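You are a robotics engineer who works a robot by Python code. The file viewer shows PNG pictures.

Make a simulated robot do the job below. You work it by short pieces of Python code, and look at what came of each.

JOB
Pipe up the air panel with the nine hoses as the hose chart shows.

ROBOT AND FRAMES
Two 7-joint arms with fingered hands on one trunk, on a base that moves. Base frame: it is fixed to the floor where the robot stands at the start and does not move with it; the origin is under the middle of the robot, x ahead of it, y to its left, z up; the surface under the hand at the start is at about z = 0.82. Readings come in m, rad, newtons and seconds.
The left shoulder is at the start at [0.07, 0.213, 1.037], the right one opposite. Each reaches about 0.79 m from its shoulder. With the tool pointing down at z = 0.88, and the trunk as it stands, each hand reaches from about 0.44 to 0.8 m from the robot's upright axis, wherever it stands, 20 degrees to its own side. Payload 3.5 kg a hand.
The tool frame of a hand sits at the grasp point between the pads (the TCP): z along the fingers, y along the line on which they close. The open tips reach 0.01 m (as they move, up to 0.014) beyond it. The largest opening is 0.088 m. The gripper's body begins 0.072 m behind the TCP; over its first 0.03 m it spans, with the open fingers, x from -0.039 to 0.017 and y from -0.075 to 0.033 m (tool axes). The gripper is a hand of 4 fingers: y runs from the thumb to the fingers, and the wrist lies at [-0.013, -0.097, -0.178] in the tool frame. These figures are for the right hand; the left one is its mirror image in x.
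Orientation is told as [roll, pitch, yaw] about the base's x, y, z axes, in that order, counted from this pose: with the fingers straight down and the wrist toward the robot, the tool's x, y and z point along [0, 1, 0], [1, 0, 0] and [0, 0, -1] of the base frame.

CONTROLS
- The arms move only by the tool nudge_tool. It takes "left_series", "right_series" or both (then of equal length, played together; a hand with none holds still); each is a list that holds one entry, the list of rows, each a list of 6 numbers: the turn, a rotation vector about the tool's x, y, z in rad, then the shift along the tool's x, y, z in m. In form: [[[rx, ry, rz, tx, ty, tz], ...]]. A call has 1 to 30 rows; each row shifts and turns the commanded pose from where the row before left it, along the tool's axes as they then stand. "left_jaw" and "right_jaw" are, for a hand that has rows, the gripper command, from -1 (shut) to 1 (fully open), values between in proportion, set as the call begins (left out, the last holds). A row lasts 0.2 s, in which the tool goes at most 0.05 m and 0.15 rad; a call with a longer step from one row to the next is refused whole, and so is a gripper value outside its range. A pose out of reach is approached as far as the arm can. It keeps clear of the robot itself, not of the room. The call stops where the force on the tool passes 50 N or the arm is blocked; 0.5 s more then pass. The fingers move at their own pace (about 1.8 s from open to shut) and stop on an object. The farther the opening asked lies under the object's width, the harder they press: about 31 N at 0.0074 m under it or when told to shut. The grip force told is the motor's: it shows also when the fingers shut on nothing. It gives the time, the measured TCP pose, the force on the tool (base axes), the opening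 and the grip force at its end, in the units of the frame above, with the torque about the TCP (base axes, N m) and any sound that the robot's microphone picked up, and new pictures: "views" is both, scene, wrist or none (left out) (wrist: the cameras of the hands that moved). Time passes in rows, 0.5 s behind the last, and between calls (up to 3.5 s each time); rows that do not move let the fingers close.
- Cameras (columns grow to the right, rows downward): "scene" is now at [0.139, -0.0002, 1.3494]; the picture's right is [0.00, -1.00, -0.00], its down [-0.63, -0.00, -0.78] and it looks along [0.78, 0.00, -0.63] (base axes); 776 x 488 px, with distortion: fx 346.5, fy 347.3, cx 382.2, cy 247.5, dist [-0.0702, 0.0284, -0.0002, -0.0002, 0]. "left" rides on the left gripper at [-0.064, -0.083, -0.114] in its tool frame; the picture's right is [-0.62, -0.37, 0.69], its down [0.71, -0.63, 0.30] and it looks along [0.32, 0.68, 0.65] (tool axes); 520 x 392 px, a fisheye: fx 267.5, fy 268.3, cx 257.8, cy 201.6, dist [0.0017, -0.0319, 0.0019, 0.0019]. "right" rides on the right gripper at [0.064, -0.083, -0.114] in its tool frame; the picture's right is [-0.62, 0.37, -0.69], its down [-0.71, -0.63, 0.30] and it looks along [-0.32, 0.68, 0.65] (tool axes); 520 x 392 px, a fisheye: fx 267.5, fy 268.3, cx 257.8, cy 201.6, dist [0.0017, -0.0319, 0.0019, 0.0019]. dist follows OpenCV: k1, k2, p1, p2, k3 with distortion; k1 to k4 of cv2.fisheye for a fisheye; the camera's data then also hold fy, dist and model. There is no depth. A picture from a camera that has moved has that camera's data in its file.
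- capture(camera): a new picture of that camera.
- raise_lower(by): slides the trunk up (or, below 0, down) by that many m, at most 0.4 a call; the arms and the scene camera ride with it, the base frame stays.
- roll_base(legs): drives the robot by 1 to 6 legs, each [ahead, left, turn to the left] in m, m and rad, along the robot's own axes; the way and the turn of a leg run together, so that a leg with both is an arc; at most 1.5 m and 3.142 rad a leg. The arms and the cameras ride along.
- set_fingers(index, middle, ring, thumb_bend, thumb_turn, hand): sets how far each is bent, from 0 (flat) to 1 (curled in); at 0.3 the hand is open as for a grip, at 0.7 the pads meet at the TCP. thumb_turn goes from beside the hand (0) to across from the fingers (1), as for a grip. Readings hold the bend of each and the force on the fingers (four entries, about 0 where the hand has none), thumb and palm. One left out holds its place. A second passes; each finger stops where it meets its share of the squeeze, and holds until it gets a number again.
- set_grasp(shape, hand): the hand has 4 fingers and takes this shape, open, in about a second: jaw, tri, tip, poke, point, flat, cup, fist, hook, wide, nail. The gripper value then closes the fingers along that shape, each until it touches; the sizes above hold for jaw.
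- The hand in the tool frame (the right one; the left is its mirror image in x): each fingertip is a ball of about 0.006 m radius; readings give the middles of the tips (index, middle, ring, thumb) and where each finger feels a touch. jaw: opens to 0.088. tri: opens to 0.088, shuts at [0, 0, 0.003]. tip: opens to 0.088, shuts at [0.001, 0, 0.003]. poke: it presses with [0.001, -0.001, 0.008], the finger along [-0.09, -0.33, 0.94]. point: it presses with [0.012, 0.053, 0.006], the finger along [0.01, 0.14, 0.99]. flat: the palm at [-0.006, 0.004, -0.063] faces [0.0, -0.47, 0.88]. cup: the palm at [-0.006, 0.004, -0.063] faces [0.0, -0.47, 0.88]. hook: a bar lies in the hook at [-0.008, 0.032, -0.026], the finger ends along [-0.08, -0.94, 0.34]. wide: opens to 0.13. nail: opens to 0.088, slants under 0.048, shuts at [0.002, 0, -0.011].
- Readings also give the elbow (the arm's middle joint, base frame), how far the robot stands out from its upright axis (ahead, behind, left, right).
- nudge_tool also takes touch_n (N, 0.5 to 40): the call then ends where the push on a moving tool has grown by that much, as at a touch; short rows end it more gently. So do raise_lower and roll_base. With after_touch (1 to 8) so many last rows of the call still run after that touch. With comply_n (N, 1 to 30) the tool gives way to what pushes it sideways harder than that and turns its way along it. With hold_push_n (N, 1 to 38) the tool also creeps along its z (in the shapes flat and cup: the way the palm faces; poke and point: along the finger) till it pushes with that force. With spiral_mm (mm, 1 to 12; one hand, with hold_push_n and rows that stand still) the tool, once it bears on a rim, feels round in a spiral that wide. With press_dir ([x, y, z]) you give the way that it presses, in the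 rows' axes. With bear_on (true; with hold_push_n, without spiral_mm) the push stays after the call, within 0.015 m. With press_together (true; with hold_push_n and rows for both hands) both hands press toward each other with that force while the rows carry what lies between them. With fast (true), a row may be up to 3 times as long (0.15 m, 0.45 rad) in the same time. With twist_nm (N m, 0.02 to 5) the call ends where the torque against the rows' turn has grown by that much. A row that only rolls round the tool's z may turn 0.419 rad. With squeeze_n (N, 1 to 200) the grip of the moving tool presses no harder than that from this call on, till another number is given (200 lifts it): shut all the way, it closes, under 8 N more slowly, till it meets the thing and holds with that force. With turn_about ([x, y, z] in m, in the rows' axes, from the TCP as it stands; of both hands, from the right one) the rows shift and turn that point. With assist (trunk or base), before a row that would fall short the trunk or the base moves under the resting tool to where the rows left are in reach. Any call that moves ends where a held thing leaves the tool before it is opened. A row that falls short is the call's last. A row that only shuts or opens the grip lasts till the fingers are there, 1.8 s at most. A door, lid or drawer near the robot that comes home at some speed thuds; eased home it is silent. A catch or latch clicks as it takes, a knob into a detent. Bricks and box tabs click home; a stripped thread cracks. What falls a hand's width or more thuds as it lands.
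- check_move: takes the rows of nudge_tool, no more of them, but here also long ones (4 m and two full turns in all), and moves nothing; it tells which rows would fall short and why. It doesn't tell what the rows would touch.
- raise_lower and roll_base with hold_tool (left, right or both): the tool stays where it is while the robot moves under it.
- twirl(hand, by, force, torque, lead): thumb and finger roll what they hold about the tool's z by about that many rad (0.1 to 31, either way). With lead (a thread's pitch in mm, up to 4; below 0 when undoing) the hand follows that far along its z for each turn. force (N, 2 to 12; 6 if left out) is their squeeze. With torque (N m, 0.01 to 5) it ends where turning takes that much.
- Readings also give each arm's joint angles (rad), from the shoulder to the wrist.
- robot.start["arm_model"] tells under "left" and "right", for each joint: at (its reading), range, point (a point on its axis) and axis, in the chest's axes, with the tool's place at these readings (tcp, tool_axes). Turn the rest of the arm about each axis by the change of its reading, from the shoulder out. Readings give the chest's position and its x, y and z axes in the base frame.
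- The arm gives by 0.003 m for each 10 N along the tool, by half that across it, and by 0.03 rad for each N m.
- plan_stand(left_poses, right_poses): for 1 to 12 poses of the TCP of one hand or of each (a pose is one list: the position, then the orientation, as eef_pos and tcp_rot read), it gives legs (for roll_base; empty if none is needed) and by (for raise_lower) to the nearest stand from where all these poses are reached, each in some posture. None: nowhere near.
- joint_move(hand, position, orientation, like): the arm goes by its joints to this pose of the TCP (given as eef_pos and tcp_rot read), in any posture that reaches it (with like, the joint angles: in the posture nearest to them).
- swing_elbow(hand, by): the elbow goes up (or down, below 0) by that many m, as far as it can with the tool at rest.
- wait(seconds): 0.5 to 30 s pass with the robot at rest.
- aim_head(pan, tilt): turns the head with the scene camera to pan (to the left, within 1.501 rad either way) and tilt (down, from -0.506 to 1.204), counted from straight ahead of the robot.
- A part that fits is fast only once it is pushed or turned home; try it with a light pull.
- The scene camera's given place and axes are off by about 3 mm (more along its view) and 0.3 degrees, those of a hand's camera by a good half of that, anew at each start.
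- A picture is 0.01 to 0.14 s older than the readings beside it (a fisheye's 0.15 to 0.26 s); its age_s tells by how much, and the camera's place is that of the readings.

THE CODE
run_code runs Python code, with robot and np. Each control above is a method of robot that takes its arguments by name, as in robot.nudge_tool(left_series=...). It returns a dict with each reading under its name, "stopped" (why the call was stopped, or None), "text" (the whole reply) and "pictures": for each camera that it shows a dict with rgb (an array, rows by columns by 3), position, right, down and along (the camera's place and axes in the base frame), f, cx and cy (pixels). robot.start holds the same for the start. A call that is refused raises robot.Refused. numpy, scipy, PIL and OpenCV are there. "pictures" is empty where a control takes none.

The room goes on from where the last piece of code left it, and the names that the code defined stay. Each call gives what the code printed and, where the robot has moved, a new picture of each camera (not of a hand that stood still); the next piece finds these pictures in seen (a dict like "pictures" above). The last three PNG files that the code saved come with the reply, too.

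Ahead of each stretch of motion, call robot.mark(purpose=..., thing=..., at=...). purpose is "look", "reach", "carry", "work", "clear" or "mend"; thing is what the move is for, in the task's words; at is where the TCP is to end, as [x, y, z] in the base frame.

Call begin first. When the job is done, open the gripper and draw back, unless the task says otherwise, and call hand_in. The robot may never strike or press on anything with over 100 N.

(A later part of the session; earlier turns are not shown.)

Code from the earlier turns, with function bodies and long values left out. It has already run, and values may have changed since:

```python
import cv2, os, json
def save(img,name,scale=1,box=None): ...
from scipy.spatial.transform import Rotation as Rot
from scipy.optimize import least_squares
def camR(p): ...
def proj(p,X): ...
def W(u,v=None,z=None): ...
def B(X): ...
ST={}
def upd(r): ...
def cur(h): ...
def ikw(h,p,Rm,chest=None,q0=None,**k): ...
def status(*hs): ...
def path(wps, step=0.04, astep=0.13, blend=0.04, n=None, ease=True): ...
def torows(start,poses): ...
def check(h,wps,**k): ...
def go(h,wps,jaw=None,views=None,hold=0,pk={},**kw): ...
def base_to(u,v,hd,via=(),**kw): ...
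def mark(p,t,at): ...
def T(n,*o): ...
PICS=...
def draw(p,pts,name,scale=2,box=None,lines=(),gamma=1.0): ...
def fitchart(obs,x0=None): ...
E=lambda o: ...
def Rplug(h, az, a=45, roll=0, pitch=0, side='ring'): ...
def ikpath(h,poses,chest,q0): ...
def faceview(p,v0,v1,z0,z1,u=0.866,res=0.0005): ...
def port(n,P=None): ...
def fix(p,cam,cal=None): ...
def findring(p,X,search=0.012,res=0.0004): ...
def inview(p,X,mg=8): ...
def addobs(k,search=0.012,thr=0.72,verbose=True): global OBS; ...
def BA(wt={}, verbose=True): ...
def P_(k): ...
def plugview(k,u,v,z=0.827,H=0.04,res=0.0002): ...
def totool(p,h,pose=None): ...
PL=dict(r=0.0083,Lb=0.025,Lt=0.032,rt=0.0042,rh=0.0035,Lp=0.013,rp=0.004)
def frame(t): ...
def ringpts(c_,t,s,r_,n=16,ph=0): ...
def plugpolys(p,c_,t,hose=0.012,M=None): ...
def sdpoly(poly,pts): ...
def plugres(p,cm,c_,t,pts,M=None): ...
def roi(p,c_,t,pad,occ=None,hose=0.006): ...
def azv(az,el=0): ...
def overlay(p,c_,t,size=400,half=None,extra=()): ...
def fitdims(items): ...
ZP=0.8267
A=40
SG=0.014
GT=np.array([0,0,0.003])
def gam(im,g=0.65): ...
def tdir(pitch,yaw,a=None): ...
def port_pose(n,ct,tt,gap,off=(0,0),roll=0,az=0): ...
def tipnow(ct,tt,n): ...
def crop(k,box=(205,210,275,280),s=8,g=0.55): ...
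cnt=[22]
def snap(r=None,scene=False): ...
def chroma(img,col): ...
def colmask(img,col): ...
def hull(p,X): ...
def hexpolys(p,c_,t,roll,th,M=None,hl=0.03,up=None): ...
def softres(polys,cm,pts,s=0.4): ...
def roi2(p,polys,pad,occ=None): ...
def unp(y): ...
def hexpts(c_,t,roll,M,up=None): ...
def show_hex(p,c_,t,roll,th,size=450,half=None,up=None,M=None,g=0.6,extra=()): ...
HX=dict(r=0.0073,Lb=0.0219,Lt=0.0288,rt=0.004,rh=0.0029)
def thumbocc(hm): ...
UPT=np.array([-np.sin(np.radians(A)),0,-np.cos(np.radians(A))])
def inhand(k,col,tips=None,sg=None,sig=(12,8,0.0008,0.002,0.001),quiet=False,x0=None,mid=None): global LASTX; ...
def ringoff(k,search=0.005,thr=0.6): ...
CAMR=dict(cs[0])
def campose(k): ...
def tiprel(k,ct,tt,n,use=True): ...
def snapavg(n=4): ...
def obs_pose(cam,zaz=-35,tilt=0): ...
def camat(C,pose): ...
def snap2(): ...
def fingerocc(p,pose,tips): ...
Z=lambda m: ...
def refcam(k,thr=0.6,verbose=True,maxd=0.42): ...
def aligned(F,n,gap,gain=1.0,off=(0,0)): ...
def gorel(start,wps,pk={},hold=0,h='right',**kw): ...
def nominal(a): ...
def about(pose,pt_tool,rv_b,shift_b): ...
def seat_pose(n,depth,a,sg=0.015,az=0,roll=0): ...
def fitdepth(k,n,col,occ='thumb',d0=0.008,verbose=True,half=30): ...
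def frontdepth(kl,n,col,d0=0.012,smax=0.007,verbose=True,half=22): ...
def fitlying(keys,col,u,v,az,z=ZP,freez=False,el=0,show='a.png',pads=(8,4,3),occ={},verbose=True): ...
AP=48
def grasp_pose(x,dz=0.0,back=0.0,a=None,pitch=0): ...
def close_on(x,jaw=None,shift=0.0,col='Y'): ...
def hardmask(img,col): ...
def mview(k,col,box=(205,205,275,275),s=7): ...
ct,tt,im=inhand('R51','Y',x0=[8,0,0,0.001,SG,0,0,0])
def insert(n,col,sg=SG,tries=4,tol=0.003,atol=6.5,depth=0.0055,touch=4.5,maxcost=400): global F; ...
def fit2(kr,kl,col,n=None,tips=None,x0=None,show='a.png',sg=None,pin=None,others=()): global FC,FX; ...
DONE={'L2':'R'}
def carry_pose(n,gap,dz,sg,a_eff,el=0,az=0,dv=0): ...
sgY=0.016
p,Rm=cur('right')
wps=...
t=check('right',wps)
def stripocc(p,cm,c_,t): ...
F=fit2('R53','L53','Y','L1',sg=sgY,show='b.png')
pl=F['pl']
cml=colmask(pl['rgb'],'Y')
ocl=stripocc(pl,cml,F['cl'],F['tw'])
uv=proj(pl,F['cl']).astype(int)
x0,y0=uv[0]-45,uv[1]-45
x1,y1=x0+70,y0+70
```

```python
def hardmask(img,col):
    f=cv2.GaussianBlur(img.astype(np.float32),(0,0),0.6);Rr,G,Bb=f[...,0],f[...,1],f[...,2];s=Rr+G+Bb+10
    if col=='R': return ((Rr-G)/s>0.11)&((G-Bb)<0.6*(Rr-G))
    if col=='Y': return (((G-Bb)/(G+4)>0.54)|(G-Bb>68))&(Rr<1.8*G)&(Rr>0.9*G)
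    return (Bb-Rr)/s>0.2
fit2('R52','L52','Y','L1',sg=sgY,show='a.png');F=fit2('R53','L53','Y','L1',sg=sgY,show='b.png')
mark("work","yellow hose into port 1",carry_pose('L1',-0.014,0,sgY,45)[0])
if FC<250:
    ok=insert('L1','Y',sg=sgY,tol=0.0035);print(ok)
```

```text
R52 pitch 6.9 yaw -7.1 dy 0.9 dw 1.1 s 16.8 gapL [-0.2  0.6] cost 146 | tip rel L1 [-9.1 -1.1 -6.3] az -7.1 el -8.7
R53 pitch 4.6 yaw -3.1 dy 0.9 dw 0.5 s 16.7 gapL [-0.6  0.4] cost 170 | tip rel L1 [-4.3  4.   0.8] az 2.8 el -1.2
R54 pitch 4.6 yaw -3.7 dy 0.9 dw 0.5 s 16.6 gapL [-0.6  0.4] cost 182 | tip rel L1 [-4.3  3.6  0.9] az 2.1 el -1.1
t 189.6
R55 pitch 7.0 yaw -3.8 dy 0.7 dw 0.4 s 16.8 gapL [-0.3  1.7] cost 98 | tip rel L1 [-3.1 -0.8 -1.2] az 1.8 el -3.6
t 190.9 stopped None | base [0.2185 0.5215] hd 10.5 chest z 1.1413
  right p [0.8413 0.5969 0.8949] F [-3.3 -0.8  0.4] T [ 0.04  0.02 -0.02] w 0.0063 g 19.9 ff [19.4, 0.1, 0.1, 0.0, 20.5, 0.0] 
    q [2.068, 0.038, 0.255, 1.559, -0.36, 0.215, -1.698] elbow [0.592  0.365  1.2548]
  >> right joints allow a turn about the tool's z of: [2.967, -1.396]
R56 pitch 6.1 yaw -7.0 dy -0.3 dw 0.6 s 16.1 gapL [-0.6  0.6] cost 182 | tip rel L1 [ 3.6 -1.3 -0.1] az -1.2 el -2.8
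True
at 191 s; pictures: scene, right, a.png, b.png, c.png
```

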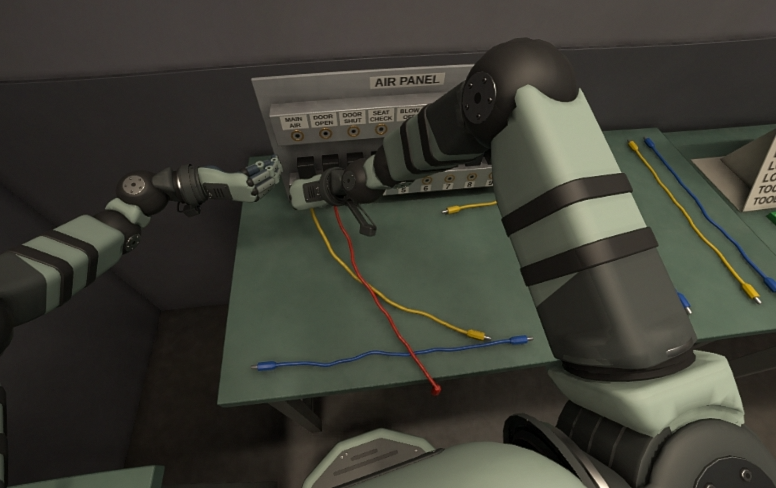

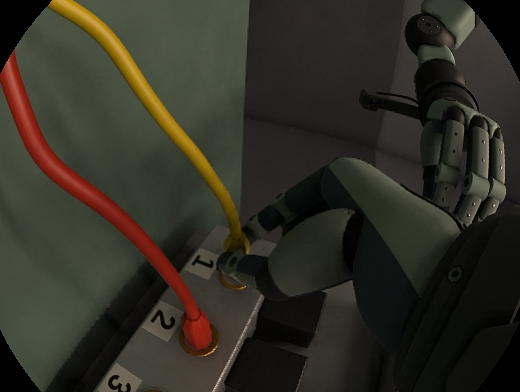

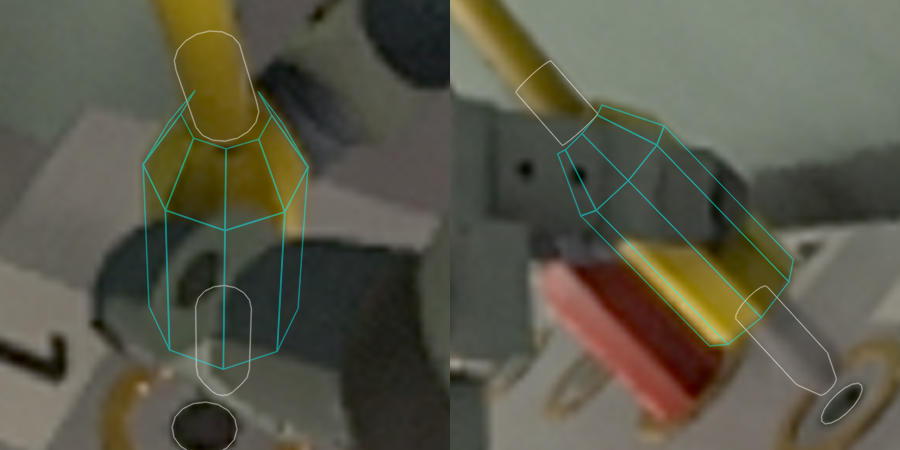

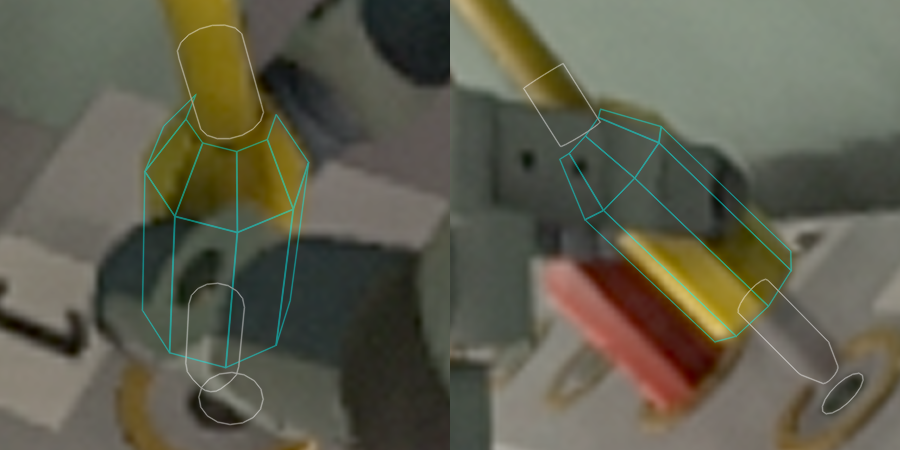

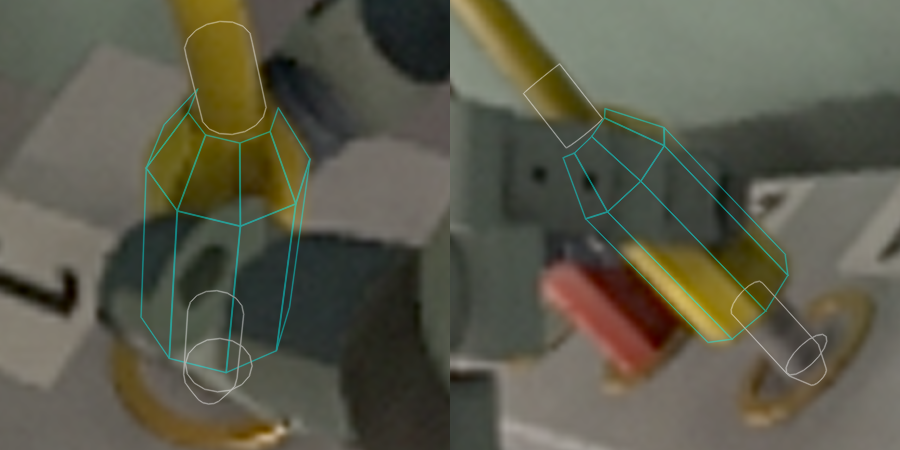

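```python
def heard(r): return [l for l in r['text'].split('\n') if l.startswith('heard')]
s0=cur('right');g=F['ct']-F['tt']*0.016
wps=[about(s0,g,[0,-10,0],[0.005,0,-0.0005]),about(s0,g,[0,-12,0],[0.022,-0.001,0.0005])]
r=gorel(s0,wps,pk=dict(step=0.002,astep=0.06,ease=False,blend=0.0005),touch_n=22,comply_n=1.5,squeeze_n=200);status('right');print(B(cur('right')[0]-s0[0]),np.degrees(B(Rot.from_matrix(cur('right')[1]@s0[1].T).as_rotvec())),ST['right_fingertips'])
kr,kl=snap2();F=fit2(kr,kl,'Y','L1',sg=0.014)
save(frontdepth(kl,'L1','Y',d0=F['e'][0],smax=0.004)[1],'b.png')
```

```text
t 193.8 stopped None | base [0.2184 0.5215] hd 10.5 chest z 1.1402
  right p [0.8522 0.5992 0.8953] F [-21.9  -1.6   1.4] T [-0.06  0.12  0.18] w 0.0061 g 31.2 ff [29.9, 0.0, 0.1, 0.1, 33.1, 0.0] 
    q [2.019, 0.009, 0.215, 1.562, -0.426, 0.414, -1.847] elbow [0.5973 0.3765 1.2436]
  >> right joints allow a turn about the tool's z of: [2.967, -1.047]
[0.0109 0.0023 0.0004] [  0.0897 -11.281    0.8482] [[0.0003, 0.0086, 0.0026], [-0.0071, -0.0024, -0.0488], [-0.0225, -0.0044, -0.0543], [0.0096, -0.0082, 0.0005]]
R57 pitch 11.1 yaw -6.8 dy 1.2 dw -0.0 s 13.1 gapL [-0.5  1.2] cost 134 | tip rel L1 [8.1 2.4 0.4] az -0.4 el 3.5
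L57 L1 depth 9.2 dz -0.3 cost 59
at 194 s; pictures: scene, right, a.png, b.png
```

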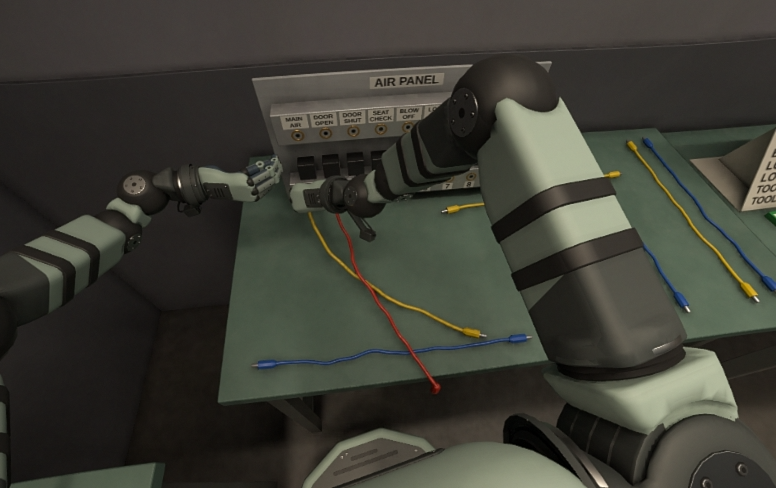

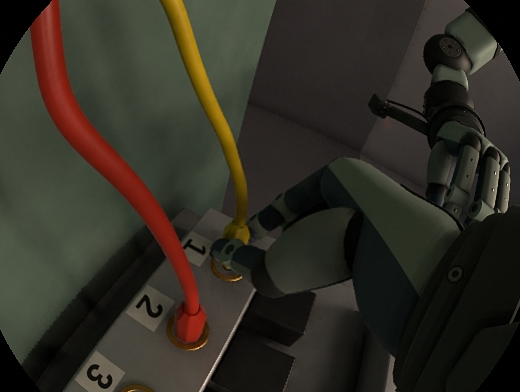

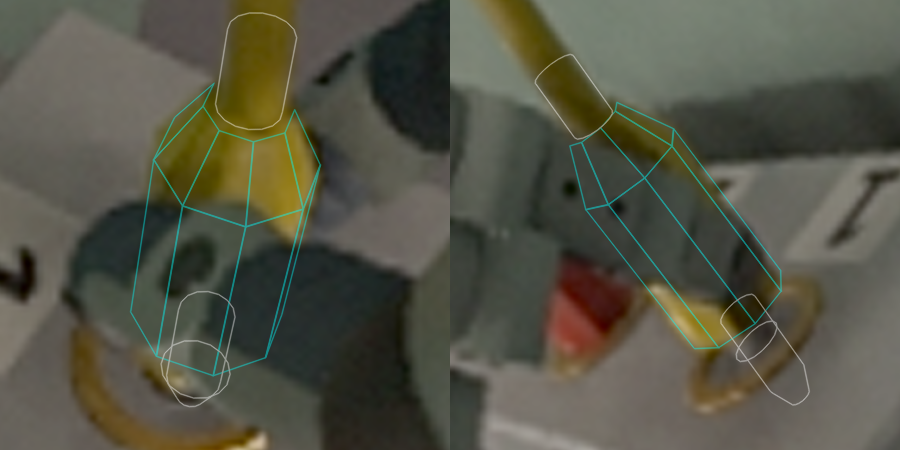

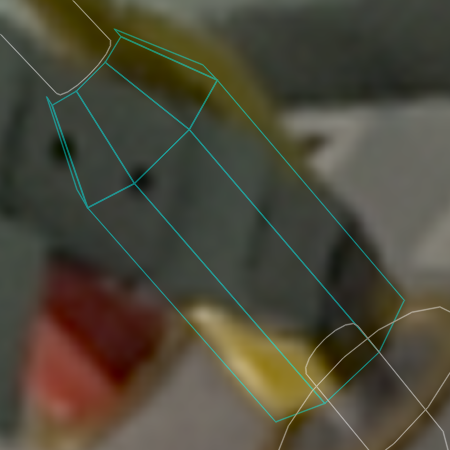

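```python
def regrip_behind(n,depth=0.008,unload=0.0,a=68):
    s0=cur('right')
    r=gorel(s0,[(s0[0]+W(-unload,0,0),s0[1])],pk=dict(n=2,ease=False),right_jaw=-0.55,hold=2)
    sp=seat_pose(n,depth,a,sg=0.0315)
    r=go('right',[sp],pk=dict(step=0.01,astep=0.12),hold=1)
    e=B(cur('right')[0]-sp[0])
    if r['stopped'] or np.linalg.norm(e)>0.003: r=go('right',[sp],pk=dict(step=0.01,astep=0.12),hold=1)
    print('regrip err',B(cur('right')[0]-sp[0]))
    r=upd(robot.nudge_tool(right_series=[[[0.]*6]],right_jaw=-1));status('right');print(ST['right_fingertips'])
def push_home(n,col,fN=24,rows=5,d=(1,-0.06,0.06)):
    s0=cur('right');pd=s0[1].T@W(np.array(d)/np.linalg.norm(d))
    r=upd(robot.nudge_tool(right_series=[[[0.]*6]*rows],hold_push_n=fN,press_dir=[float(v) for v in pd]));status('right');print(B(cur('right')[0]-s0[0]),ST['right_fingertips'])
    kr,kl=snap2();dp,im=frontdepth(kl,n,col,smax=0.005);save(im,'b.png');return bool(heard(r)),dp
regrip_behind('L1',unload=0.011)
print(push_home('L1','Y'))
```

```text
regrip err [-0.0017  0.0021  0.001 ]
t 197.7 stopped None | base [0.2186 0.5216] hd 10.5 chest z 1.1409
  right p [0.8264 0.6013 0.8915] F [-1.3  0.9  0.6] T [-0.    0.01 -0.01] w 0.0 g 4.7 ff [1.5, 0.1, 0.0, 0.0, 2.2, 0.0] 
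    q [1.977, -0.058, 0.218, 1.737, -0.476, 0.895, -2.004] elbow [0.5954 0.3912 1.2325]
  >> right joints allow a turn about the tool's z of: [5.061, -0.873]
[[0.0007, 0.004, 0.0032], [-0.0079, -0.003, -0.0393], [-0.0212, -0.0057, -0.0476], [-0.0003, -0.0105, 0.0028]]
t 199.0 stopped None | base [0.2184 0.5215] hd 10.5 chest z 1.1411
  right p [0.834  0.6011 0.8918] F [-18.1  -0.6   1.2] T [-0.    0.06 -0.07] w 0.0 g 5.1 ff [5.2, 0.1, 0.1, 0.0, 7.8, 0.0] 
    q [1.965, -0.052, 0.215, 1.689, -0.464, 0.845, -1.979] elbow [0.596  0.3922 1.2261]
  >> right joints allow a turn about the tool's z of: [3.665, -0.873]
  >> heard: snap
[ 0.0076 -0.0002  0.0003] [[0.0007, 0.004, 0.0032], [-0.0077, -0.0031, -0.0416], [-0.0216, -0.0055, -0.0484], [-0.0003, -0.0105, 0.0028]]
L58 L1 depth 15.7 dz 0.9 cost 77
(True, np.float64(0.01569798152878735))
at 199 s; pictures: scene, right, b.png
```

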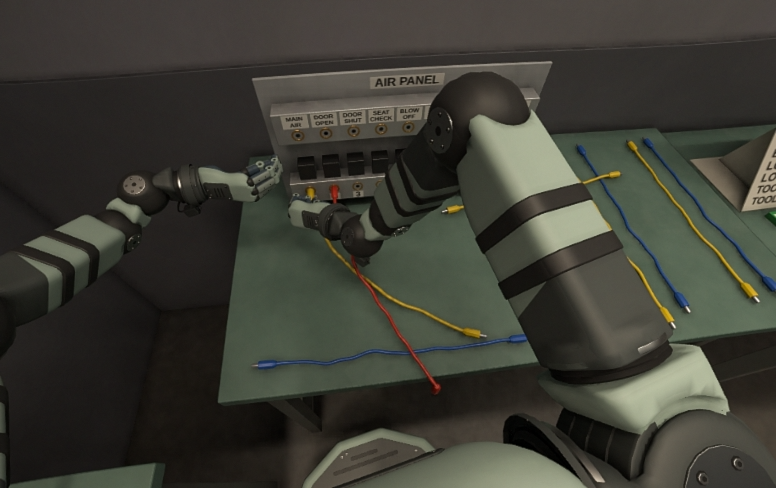

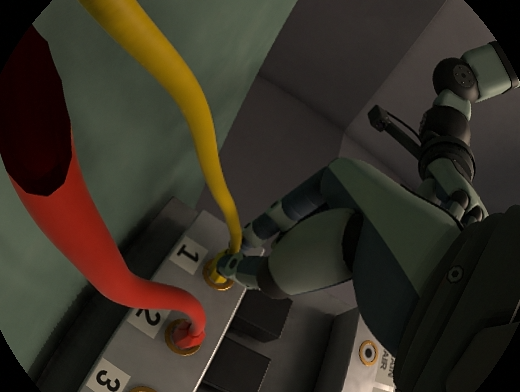

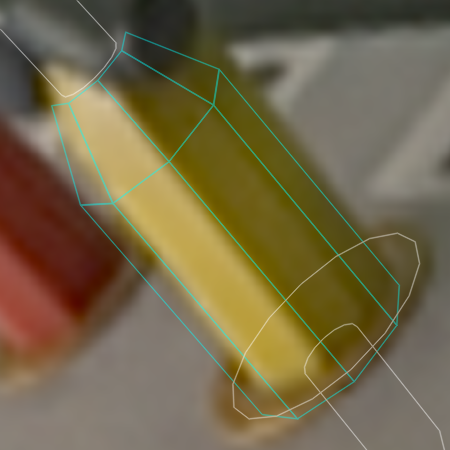

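```python
DONE['L1']='Y'
def release(unload=0.011):
    s0=cur('right')
    return gorel(s0,[(s0[0]+W(-unload,0,0),s0[1])],pk=dict(n=2,ease=False),right_jaw=-0.45,hold=1)
mark("clear","yellow hose",W(0.72,0.48,0.96))
r=release();status('right')
x=fitlying(['S49'],'B',0.521,0.229,-90,show='b.png')
p,Rm=cur('right')
wps=[(p+W(-0.02,-0.003,0.035),Rplug('right',0,55)),(W(0.73,0.48,0.96),Rplug('right',-20,AP)),grasp_pose(x,dz=0.08,back=0.02),grasp_pose(x,dz=0.025,back=0.003)]
t=check('right',wps+[grasp_pose(x)])
print(ikw('right',*grasp_pose(x),q0=[2,0,0,2,0.5,0.5,0],iters=200,pull=0.03))
```

```text
t 200.0 stopped None | base [0.2188 0.5216] hd 10.5 chest z 1.141
  right p [0.8342 0.5978 0.8924] F [ 0.  -0.2  0.1] T [-0.02 -0.04 -0.04] w 0.0251 g 0.0 ff [0.0, 0.1, 0.1, 0.0, 0.0, 0.0] 
    q [1.974, -0.058, 0.208, 1.712, -0.475, 0.873, -1.99] elbow [0.5941 0.394  1.2319]
  >> right joints allow a turn about the tool's z of: [3.84, -0.873]
plug [  0.5208   0.2304 -91.0998   0.8267  -0.0325  -0.0132   0.4901] cost 21
check right 19 right hand would fall short: row 9, 10, 11, 12, 13, 14, 15 (row 9: joint 4 at its end (1 is at the shoulder); short by 0.022 m and 0.087 rad; no clear posture reaches the last pose from here; it does with the base -0.071 m ahead and 0.071 to the left; it does with the tool turned by [0.035, 0.175, -0.192] rad about the base axes; with assist the robot looks for a place from which the rows are in reach)
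right fingertips at the last pose, as now bent (base frame): [[0.573, 0.148, 0.827], [0.557, 0.178, 0.862], [0.554, 0.175, 0.876], [0.536, 0.156, 0.828]]
(array([ 1.6505, -0.3714,  0.3158,  2.4833,  1.4361,  0.2628,  1.2099]), np.float64(0.0252992799718466), array([0.5724, 0.4834, 1.1349]))
at 200 s; pictures: scene, right, b.png
```

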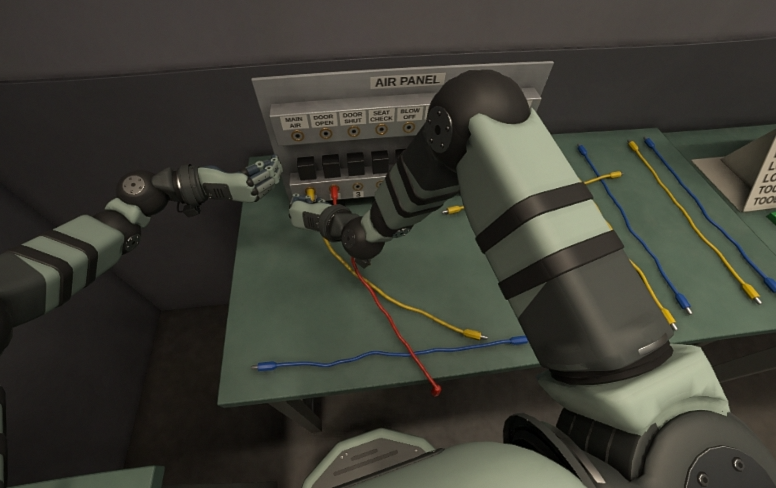

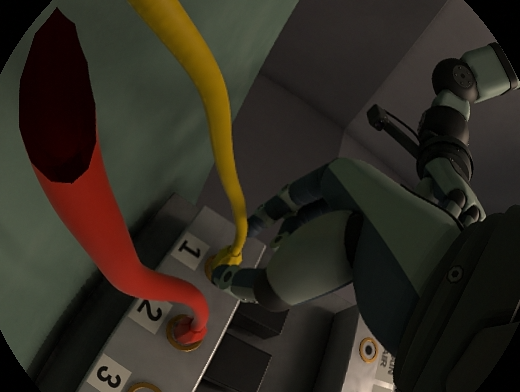

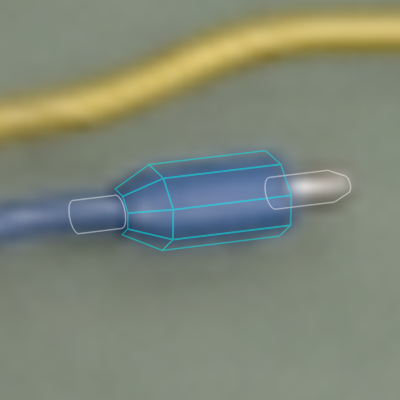

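```python
def go2(wr,wl,jaw=None,pk={},hold=0,**kw):
    sr,sl=cur('right'),cur('left');pr=path([sr]+list(wr),**pk);pl=path([sl]+list(wl),n=len(pr))
    a=dict(right_series=[torows(sr,pr)+[[0.]*6]*hold],left_series=[torows(sl,pl)+[[0.]*6]*hold])
    if jaw is not None: a['right_jaw']=jaw
    r=upd(robot.nudge_tool(**a,**kw))
    if r['stopped']: print('STOPPED',r['stopped'])
    return r
sh=W(0.12,0.05,0);hv=grasp_pose(x,dz=0.085,back=0.02)
wps=[(p+W(-0.02,-0.003,0.035),Rplug('right',0,55)),(W(0.75,0.50,0.95),Rplug('right',-15,AP)),(hv[0]+sh,hv[1])]
t=check('right',wps);pl_,Rl_=cur('left')
if 'every row' in t:
    mark("reach","blue hose for port 3",grasp_pose(x)[0])
    r=go2(wps,[(pl_+[0,0,0.03],Rl_)],jaw=-0.3,squeeze_n=20);status('right','left')
    r=base_to(0.0988,0.4716,10.5);status('right')
    k=snap(scene=True);x=fitlying([k,'S49'],'B',*x[:3],show='b.png')
    check('right',[grasp_pose(x,dz=0.025,back=0.003),grasp_pose(x)])
```

```text
check right 17 every row is in reach
right fingertips at the last pose, as now bent (base frame): [[0.705, 0.195, 0.912], [0.688, 0.225, 0.947], [0.686, 0.222, 0.961], [0.667, 0.203, 0.913]]
t 203.7 stopped None | base [0.2186 0.5216] hd 10.5 chest z 1.1411
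  right p [0.6413 0.3188 0.914 ] F [-0.1 -0.1  0.3] T [ 0.   -0.01  0.  ] w 0.0305 g 0.0 ff [0.0, 0.1, 0.1, 0.0, 0.0, 0.1] 
    q [2.253, -0.26, 0.504, 2.367, 1.248, 0.105, 0.574] elbow [0.5352 0.4507 1.2998]
  left p [0.821  0.6458 1.0363] F [-0.1 -0.2 -0.5] T [-0.02 -0.01 -0.03] w 0.0027 g 0.0 ff [0.0, 0.0, 0.0, 0.0, 0.0, 0.0] 
    q [1.66, 0.482, 0.897, 1.086, -0.827, -0.85, -2.7] elbow [0.4929 0.9021 1.1487]
  >> left joints allow a turn about the tool's z of: [1.047, -3.665]
  >> right joints allow a turn about the tool's z of: [0.175, -2.967]
t 205.6 stopped None | base [0.0939 0.466 ] hd 10.7 chest z 1.1412
  right p [0.5217 0.2703 0.9141] F [-0.3  0.4  0. ] T [-0.01  0.01 -0.01] w 0.0305 g 0.0 ff [0.0, 0.0, 0.1, 0.0, 0.0, 0.0] 
    q [2.255, -0.26, 0.503, 2.367, 1.248, 0.106, 0.572] elbow [0.4143 0.3991 1.2993]
plug [  0.5221   0.2325 -90.274    0.8255  -1.0171   6.8165 -11.9392] cost 714
check right 4 every row is in reach
right fingertips at the last pose, as now bent (base frame): [[0.578, 0.147, 0.825], [0.558, 0.176, 0.861], [0.556, 0.173, 0.875], [0.535, 0.155, 0.827]]
at 206 s; pictures: scene, right, left, b.png
```

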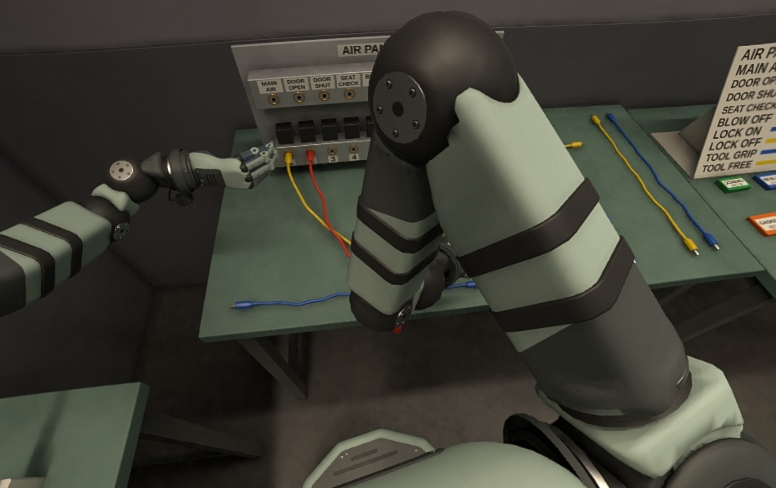

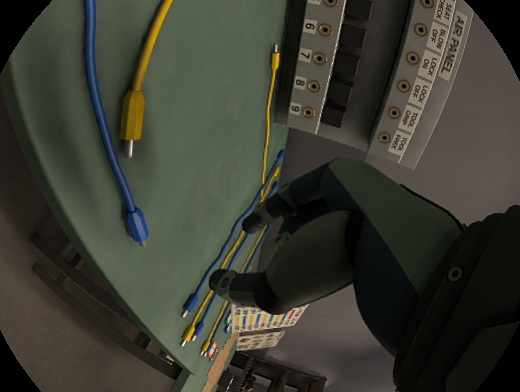

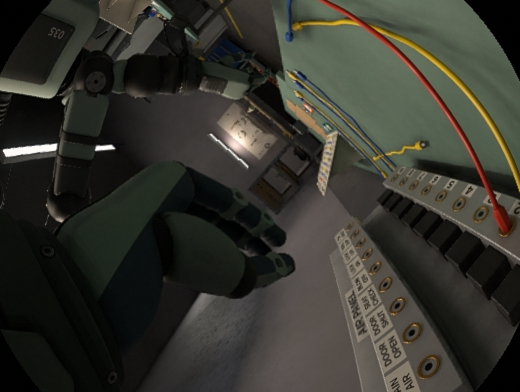

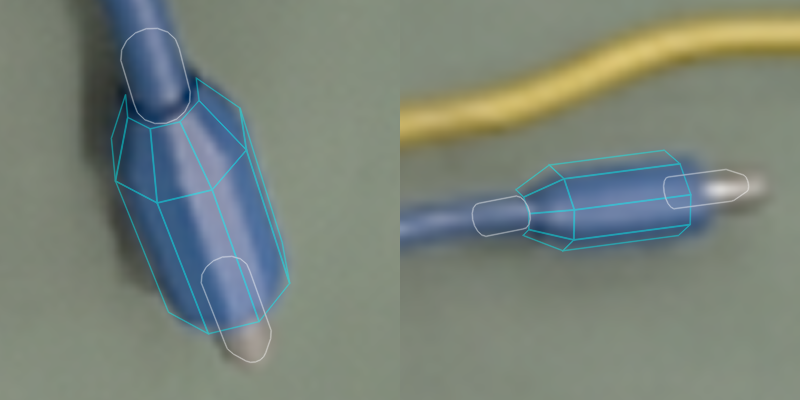

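```python
def hardmask(img,col):
    f=cv2.GaussianBlur(img.astype(np.float32),(0,0),0.6);Rr,G,Bb=f[...,0],f[...,1],f[...,2];s=Rr+G+Bb+10
    if col=='R': return ((Rr-G)/s>0.11)&((G-Bb)<0.6*(Rr-G))
    if col=='Y': return (((G-Bb)/(G+4)>0.54)|(G-Bb>68))&(Rr<1.8*G)&(Rr>0.9*G)
    return (((Bb-Rr)/s>0.17)&((Bb-G)/s>0.085))|((Bb-G>12)&(Bb>75)&(Bb-Rr>8))
x=fitlying([k],'B',*x[:3],show='b.png')
save(mview(k,'B',(105,190,175,260)),'c.png')
if abs(x[3]-ZP)<0.002:
    x[3:5]=ZP,0
    r=go('right',[grasp_pose(x,dz=0.025,back=0.003)],pk=dict(step=0.025),views='wrist',hold=1)
    k=snap(r);x=fitlying([k],'B',*x[:3],show='b.png');x[3:5]=ZP,0
    ct,tt=close_on(x,col='B')
```

```text
plug [  0.5219   0.2331 -90.9953   0.826   -0.2093  -1.9167   0.1594] cost 40
plug [  0.5194   0.2318 -90.5769   0.8251   1.0862  -7.4512  -1.1777] cost 104
t 208.2 stopped None | base [0.0939 0.466 ] hd 10.7 chest z 1.1412
  right p [0.5203 0.2484 0.8286] F [ 0.1  0.  -0.2] T [ 0.02 -0.03  0.03] w 0.0305 g 0.1 ff [0.1, 0.0, 0.0, 0.0, 0.0, 0.0] 
    q [1.913, -0.328, 0.305, 2.231, 1.251, 0.286, 0.709] elbow [0.4536 0.4211 1.2089]
  >> right joints allow a turn about the tool's z of: [0.524, -3.142]
aim [0.5196 0.248  0.8293]
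t 212.2 stopped None | base [0.0939 0.466 ] hd 10.7 chest z 1.1412
  right p [0.5204 0.2492 0.8294] F [-1.3 -0.2  0.5] T [ 0.    0.   -0.02] w 0.01 g 8.7 ff [9.4, 0.1, 0.0, 0.0, 8.1, 0.0] 
    q [1.911, -0.328, 0.304, 2.227, 1.253, 0.284, 0.707] elbow [0.4495 0.4206 1.2066]
  >> right joints allow a turn about the tool's z of: [0.524, -3.142]
[[0.0011, 0.0089, 0.003], [-0.007, -0.0019, -0.0486], [-0.021, -0.0025, -0.0549], [0.0011, -0.0129, 0.0016]]
R61 pitch 10.0 yaw -3.1 dy -1.0 dw -0.3 s 15.1 roll 20 hose 6 16 cost 48 sd [0.7 2. ] tip [-17.9  -4.6  24.3]
at 212 s; pictures: scene, right, c.png, b.png, a.png
```

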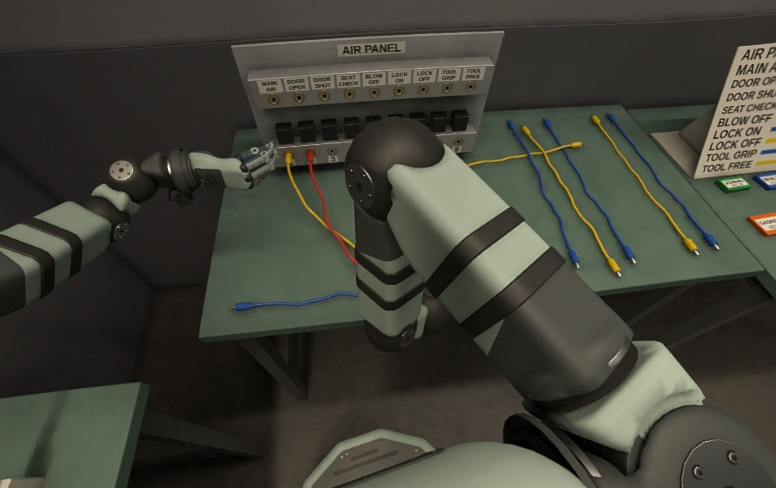

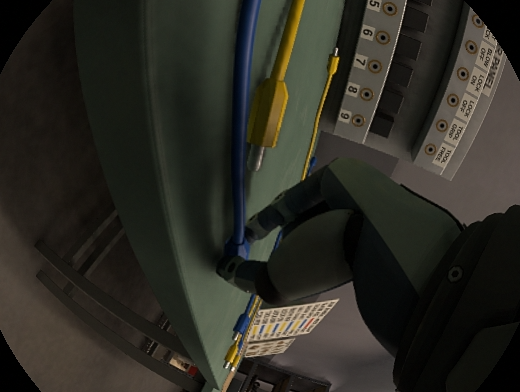

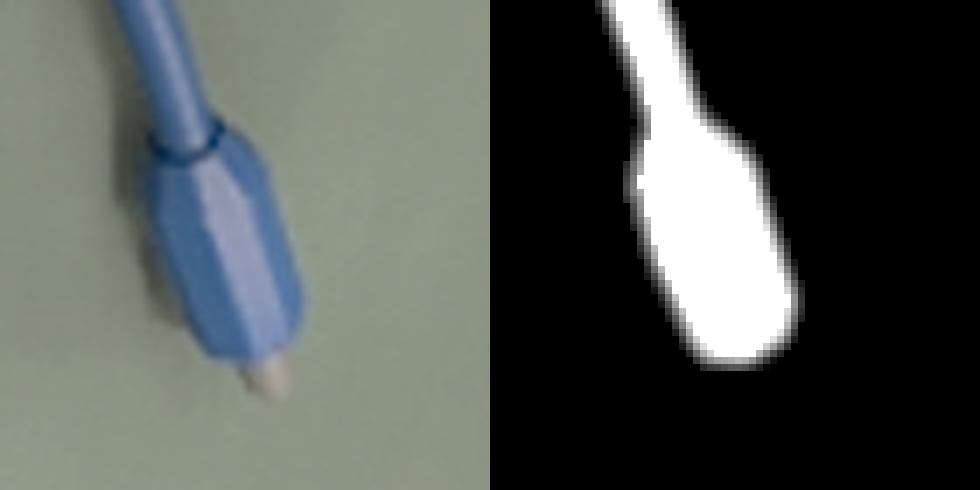

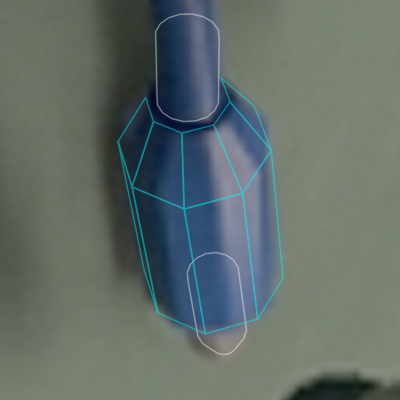

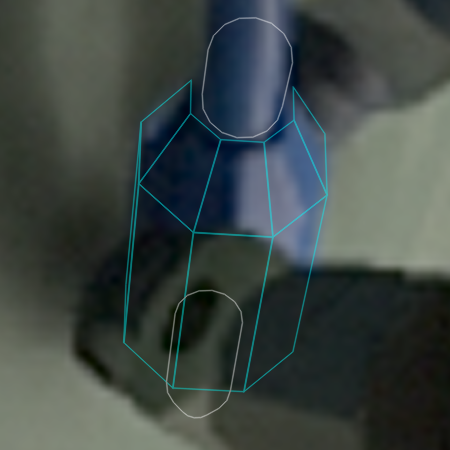

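```python
r=upd(robot.nudge_tool(right_series=[[[0.]*6]],right_jaw=-0.6));status('right');print(ST['right_fingertips'])
p,Rm=cur('right')
r=go('right',[(p+W(-0.0005,-0.001,-0.0007),Rm)],pk=dict(n=1))
r=upd(robot.nudge_tool(right_series=[[[0.]*6]],right_jaw=-1));status('right');print(ST['right_fingertips'],[l for l in r['text'].split('\n') if 'touch' in l])
```

```text
t 213.5 stopped None | base [0.0939 0.466 ] hd 10.7 chest z 1.1412
  right p [0.5204 0.2491 0.8289] F [-0.6  1.2  0.7] T [-0.02  0.03 -0.03] w 0.0185 g 0.0 ff [0.9, 0.0, 0.0, 0.0, 0.4, 0.0] 
    q [1.909, -0.328, 0.304, 2.227, 1.253, 0.284, 0.707] elbow [0.4495 0.4206 1.2066]
  >> right joints allow a turn about the tool's z of: [0.524, -3.142]
[[-0.0008, 0.0141, 0.0035], [-0.0066, -0.0022, -0.0469], [-0.0209, -0.0045, -0.054], [0.0007, -0.0161, 0.0025]]
t 214.8 stopped None | base [0.0939 0.466 ] hd 10.7 chest z 1.1412
  right p [0.5201 0.2484 0.8296] F [1.6 1.  4. ] T [-0.03 -0.07  0.01] w 0.0063 g 14.0 ff [4.8, 0.0, 0.1, 0.0, 1.6, 0.1] 
    q [1.906, -0.33, 0.3, 2.227, 1.255, 0.288, 0.712] elbow [0.4496 0.4219 1.2061]
  >> right joints allow a turn about the tool's z of: [0.524, -3.316]
[[-0.0006, 0.0118, 0.0049], [-0.0074, -0.0033, -0.039], [-0.0214, -0.0064, -0.0463], [-0.001, -0.0116, 0.0028]] ['right_touch: [[0.0008, 0.013, 0.0091], -, -, [0.0003, -0.0092, 0.0043]]']
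at 215 s; pictures: scene, right
```

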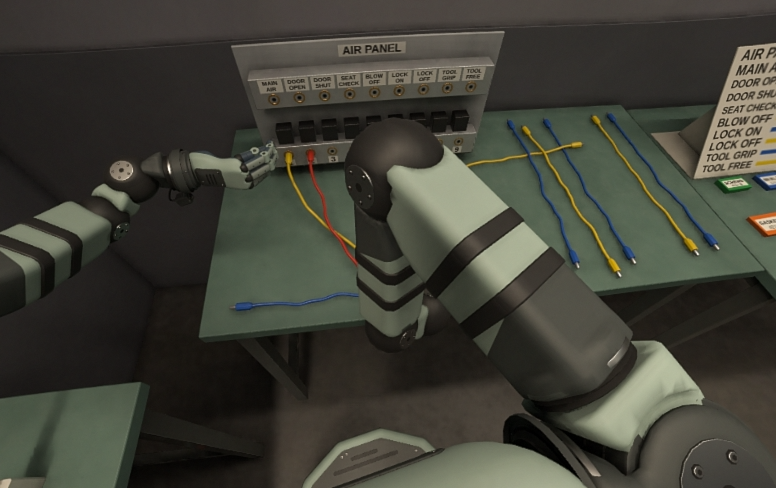

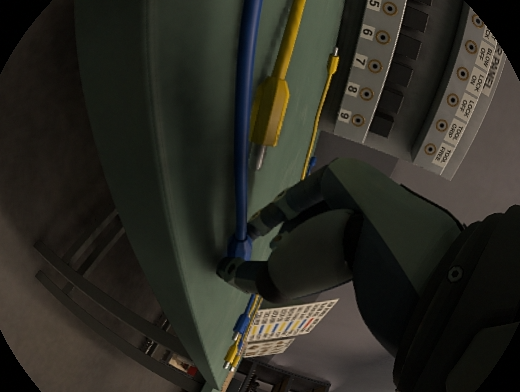

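```python
r=upd(robot.nudge_tool(right_series=[[[0.]*6]*2]));status('right');print(ST['right_fingertips'])
mark("carry","blue hose into port 3",carry_pose('L3',0,0,0.015,45)[0])
p,Rm=cur('right')
wps=[(p+W(0.003,0,0.03),Rplug('right',-85,AP,pitch=8)),(W(0.60,0.33,0.90),Rplug('right',-40,AP,pitch=15)),(W(0.645,0.46,0.90),Rplug('right',-5,AP,pitch=15))]
t=check('right',wps)
if 'every row' in t:
    r=go('right',wps,pk=dict(step=0.03,astep=0.12));status('right')
    r=base_to(0.218,0.47,10.5);status('right','left')
    k=snap();ct,tt,im=inhand(k,'B');save(np.hstack([im,mview(k,'B')[:450]]),'a.png')
```

```text
t 215.7 stopped None | base [0.0939 0.466 ] hd 10.7 chest z 1.1412
  right p [0.5199 0.247  0.8279] F [ 0.1 -0.3  3.2] T [-0.04 -0.06  0.  ] w 0.0075 g 20.2 ff [19.9, 0.1, 0.0, 0.0, 16.8, 0.0] 
    q [1.908, -0.328, 0.298, 2.229, 1.253, 0.29, 0.712] elbow [0.4496 0.4219 1.2061]
  >> right joints allow a turn about the tool's z of: [0.524, -3.316]
[[0.0017, 0.0095, 0.0031], [-0.0072, -0.0028, -0.0457], [-0.0214, -0.0054, -0.052], [0.0003, -0.0104, 0.0016]]
check right 14 right hand would fall short: row 4, 5, 6, 7, 8, 9 (row 4: the arm would meet the robot's body; short by 0.011 m and 0.07 rad; another posture of the arm reaches the last pose; with assist the robot looks for a place from which the rows are in reach)
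right fingertips at the last pose, as now bent (base frame): [[0.72, 0.35, 0.898], [0.678, 0.347, 0.928], [0.678, 0.344, 0.943], [0.714, 0.33, 0.899]]
at 216 s; pictures: scene
```

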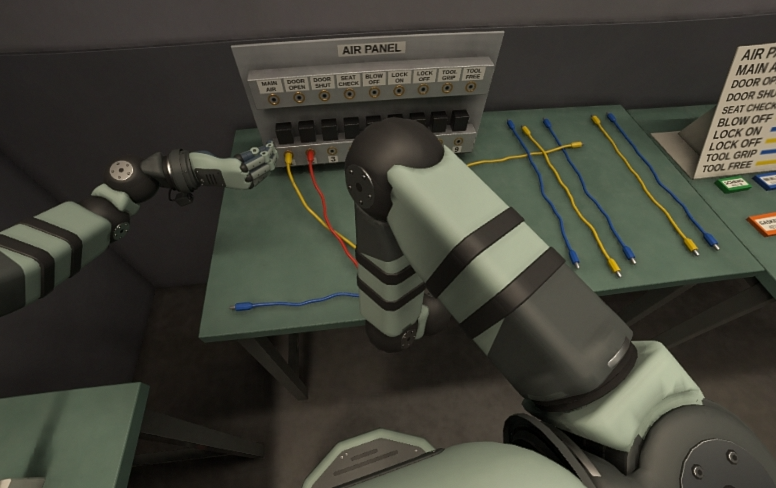

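```python
cands=[[(p+W(0.003,0,0.025),Rplug('right',-88,AP,pitch=3)),(W(0.61,0.26,0.885),Rplug('right',-50,AP,pitch=10)),(W(0.655,0.36,0.90),Rplug('right',-10,AP,pitch=15)),(W(0.655,0.45,0.90),Rplug('right',0,AP,pitch=15))],
       [(p+W(0.005,-0.005,0.025),Rplug('right',-85,AP)),(W(0.62,0.24,0.885),Rplug('right',-40,AP,pitch=5)),(W(0.66,0.34,0.90),Rplug('right',0,AP,pitch=12)),(W(0.655,0.45,0.90),Rplug('right',0,AP,pitch=15))]]
for wps in cands:
    t=check('right',wps)
    if 'every row' in t:
        r=go('right',wps,pk=dict(step=0.03,astep=0.12));status('right')
        r=base_to(0.218,0.47,10.5);status('right','left')
        k=snap();ct,tt,im=inhand(k,'B');save(np.hstack([im,mview(k,'B')[:450]]),'a.png');break
```

```text
check right 16 right hand would fall short: row 10 (row 10: the arm would meet the robot's body; short by 0.014 m and 0.087 rad; another posture of the arm reaches the last pose; with assist the robot looks for a place from which the rows are in reach)
right fingertips at the last pose, as now bent (base frame): [[0.727, 0.338, 0.898], [0.686, 0.333, 0.928], [0.686, 0.329, 0.943], [0.723, 0.319, 0.9]]
check right 17 right hand would fall short: row 7 (row 7: the arm can't take that pose from this posture; short by 0.005 m and 0.035 rad; another posture of the arm reaches the last pose; with assist the robot looks for a place from which the rows are in reach)
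right fingertips at the last pose, as now bent (base frame): [[0.727, 0.338, 0.898], [0.686, 0.332, 0.927], [0.686, 0.329, 0.943], [0.723, 0.318, 0.899]]
at 216 s; pictures: scene
```

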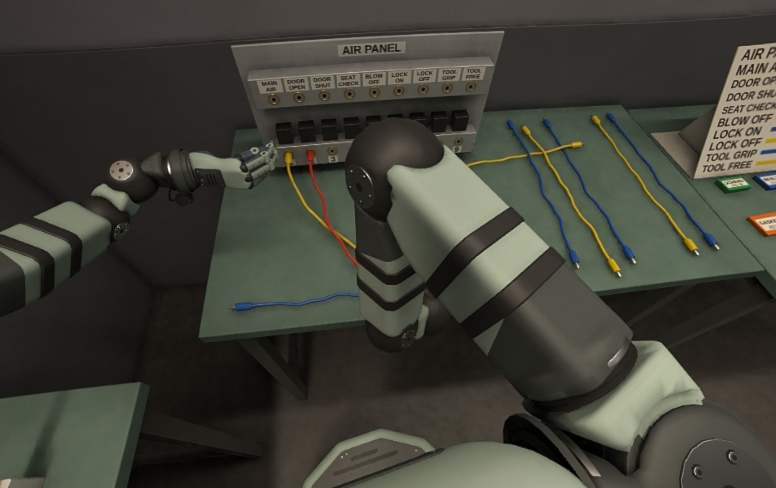

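```python
def ok_path(h,wps,**k):
    s=cur(h);rows=torows(s,path([s]+list(wps),**k))
    if len(rows)>30: rows=torows(s,path([s]+list(wps),n=30))
    return 'every row' in robot.check_move(**{h+'_series':[rows]})['text']
PK=dict(step=0.03,astep=0.12);found=None
for v1,v2,pt,u1 in[(0.24,0.31,0,0.62),(0.22,0.28,0,0.62),(0.21,0.26,0,0.63),(0.2,0.24,5,0.64),(0.18,0.22,0,0.64)]:
    wps=[(p+W(0.005,-0.005,0.025),Rplug('right',-85,AP)),(W(u1,v1,0.875),Rplug('right',-45,AP,pitch=pt)),(W(0.665,v2,0.89),Rplug('right',0,AP,pitch=8)),(W(0.655,0.45,0.90),Rplug('right',0,AP,pitch=12))]
    if ok_path('right',wps,**PK): found=wps;print(v1,v2,pt);break
if found:
    r=go('right',found,pk=PK);status('right')
    r=base_to(0.218,0.47,10.5);status('right','left')
    k=snap();ct,tt,im=inhand(k,'B');save(np.hstack([im,mview(k,'B')[:450]]),'a.png')
```

```text
0.24 0.31 0
t 220.3 stopped None | base [0.0939 0.466 ] hd 10.7 chest z 1.1421
  right p [0.6549 0.4516 0.9003] F [ 0.8 -0.4  0.2] T [-0.07  0.01  0.03] w 0.0028 g 14.9 ff [3.4, 1.9, 0.1, 0.0, 3.2, 0.0] 
    q [2.105, 0.005, -0.124, 2.066, -0.983, 0.834, -2.227] elbow [0.4674 0.3161 1.2679]
  >> right joints allow a turn about the tool's z of: [0.873, -0.698]
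t 222.3 stopped None | base [0.2205 0.4681] hd 10.1 chest z 1.142
  right p [0.779  0.4506 0.9008] F [-0.2  0.5 -0.8] T [-0.03 -0.01 -0.03] w 0.0028 g 14.1 ff [2.8, 1.6, 0.0, 0.0, 2.8, 0.0] 
    q [2.103, 0.003, -0.122, 2.065, -0.983, 0.836, -2.232] elbow [0.5898 0.3191 1.2668]
  left p [0.8252 0.5968 1.0369] F [ 0.2 -0.2  0.3] T [-0.02 -0.02 -0.01] w 0.0027 g 0.0 ff [0.1, 0.0, 0.0, 0.1, 0.0, 0.0] 
    q [1.658, 0.482, 0.895, 1.087, -0.829, -0.85, -2.702] elbow [0.4969 0.8526 1.1468]
Traceback (most recent call last):
  File "code92", line 13, in <module>
    k=snap();ct,tt,im=inhand(k,'B');save(np.hstack([im,mview(k,'B')[:450]]),'a.png')
                      ~~~~~~^^^^^^^
  File "code47", line 15, in inhand
    p=dict(CAMR);p['rgb']=PICS[k]['rgb'];cm=colmask(p['rgb'],col);occ=thumbocc(hardmask(p['rgb'],col))
                                                                      ~~~~~~~~^^^^^^^^^^^^^^^^^^^^^^^^
  File "code47", line 10, in thumbocc
    prof=np.interp(np.arange(hm.shape[1]),gc[1:-1],gr[1:-1])
ValueError: array of sample points is empty
at 223 s; pictures: scene, right, left
```

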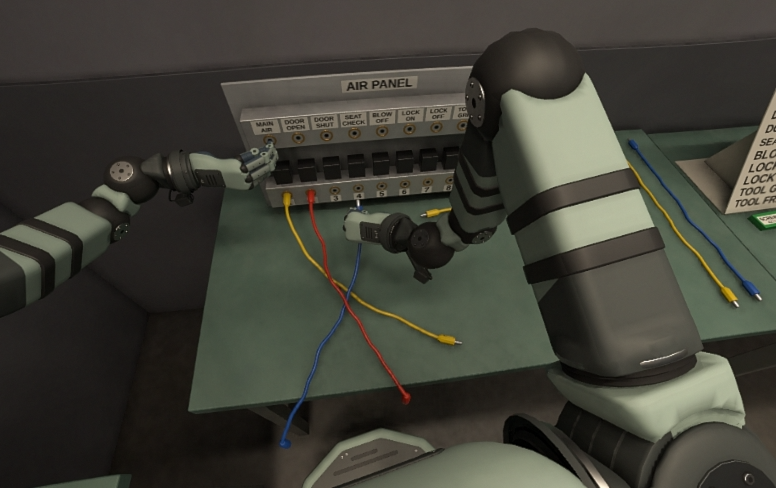

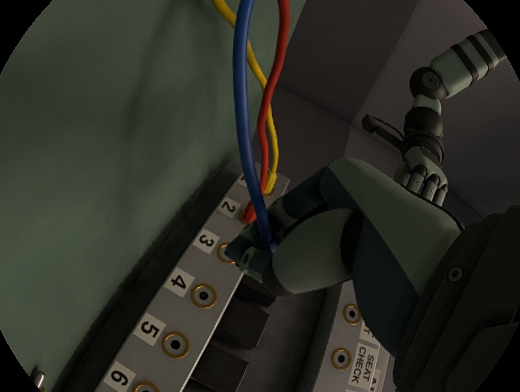

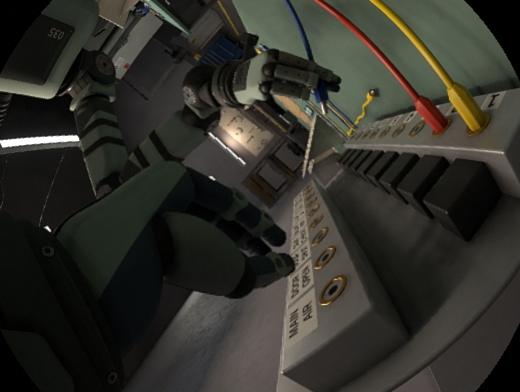

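```python
PICS['L63']=seen['left'];PICS['R63']=seen['right'];PICS['S63']=seen['scene'];cnt[0]=63
print(ST['right_fingertips'],[l for l in r['text'].split('\n') if 'touch' in l])
save(np.hstack([crop('L63',(260,40,370,130),7,0.6),crop('R63',(200,200,310,290),7,0.5)]),'a.png')
```

```text
[[0.0034, -0.0032, 0.0003], [-0.0071, -0.0021, -0.0502], [-0.0215, -0.0036, -0.0553], [-0.0049, -0.0007, -0.0015]] ['right_touch: [[0.0002, 0.0057, -0.0169], [-0.006, 0.0065, -0.0246], -, [-0.0043, -0.0055, -0.017]]']
at 223 s; pictures: a.png
```

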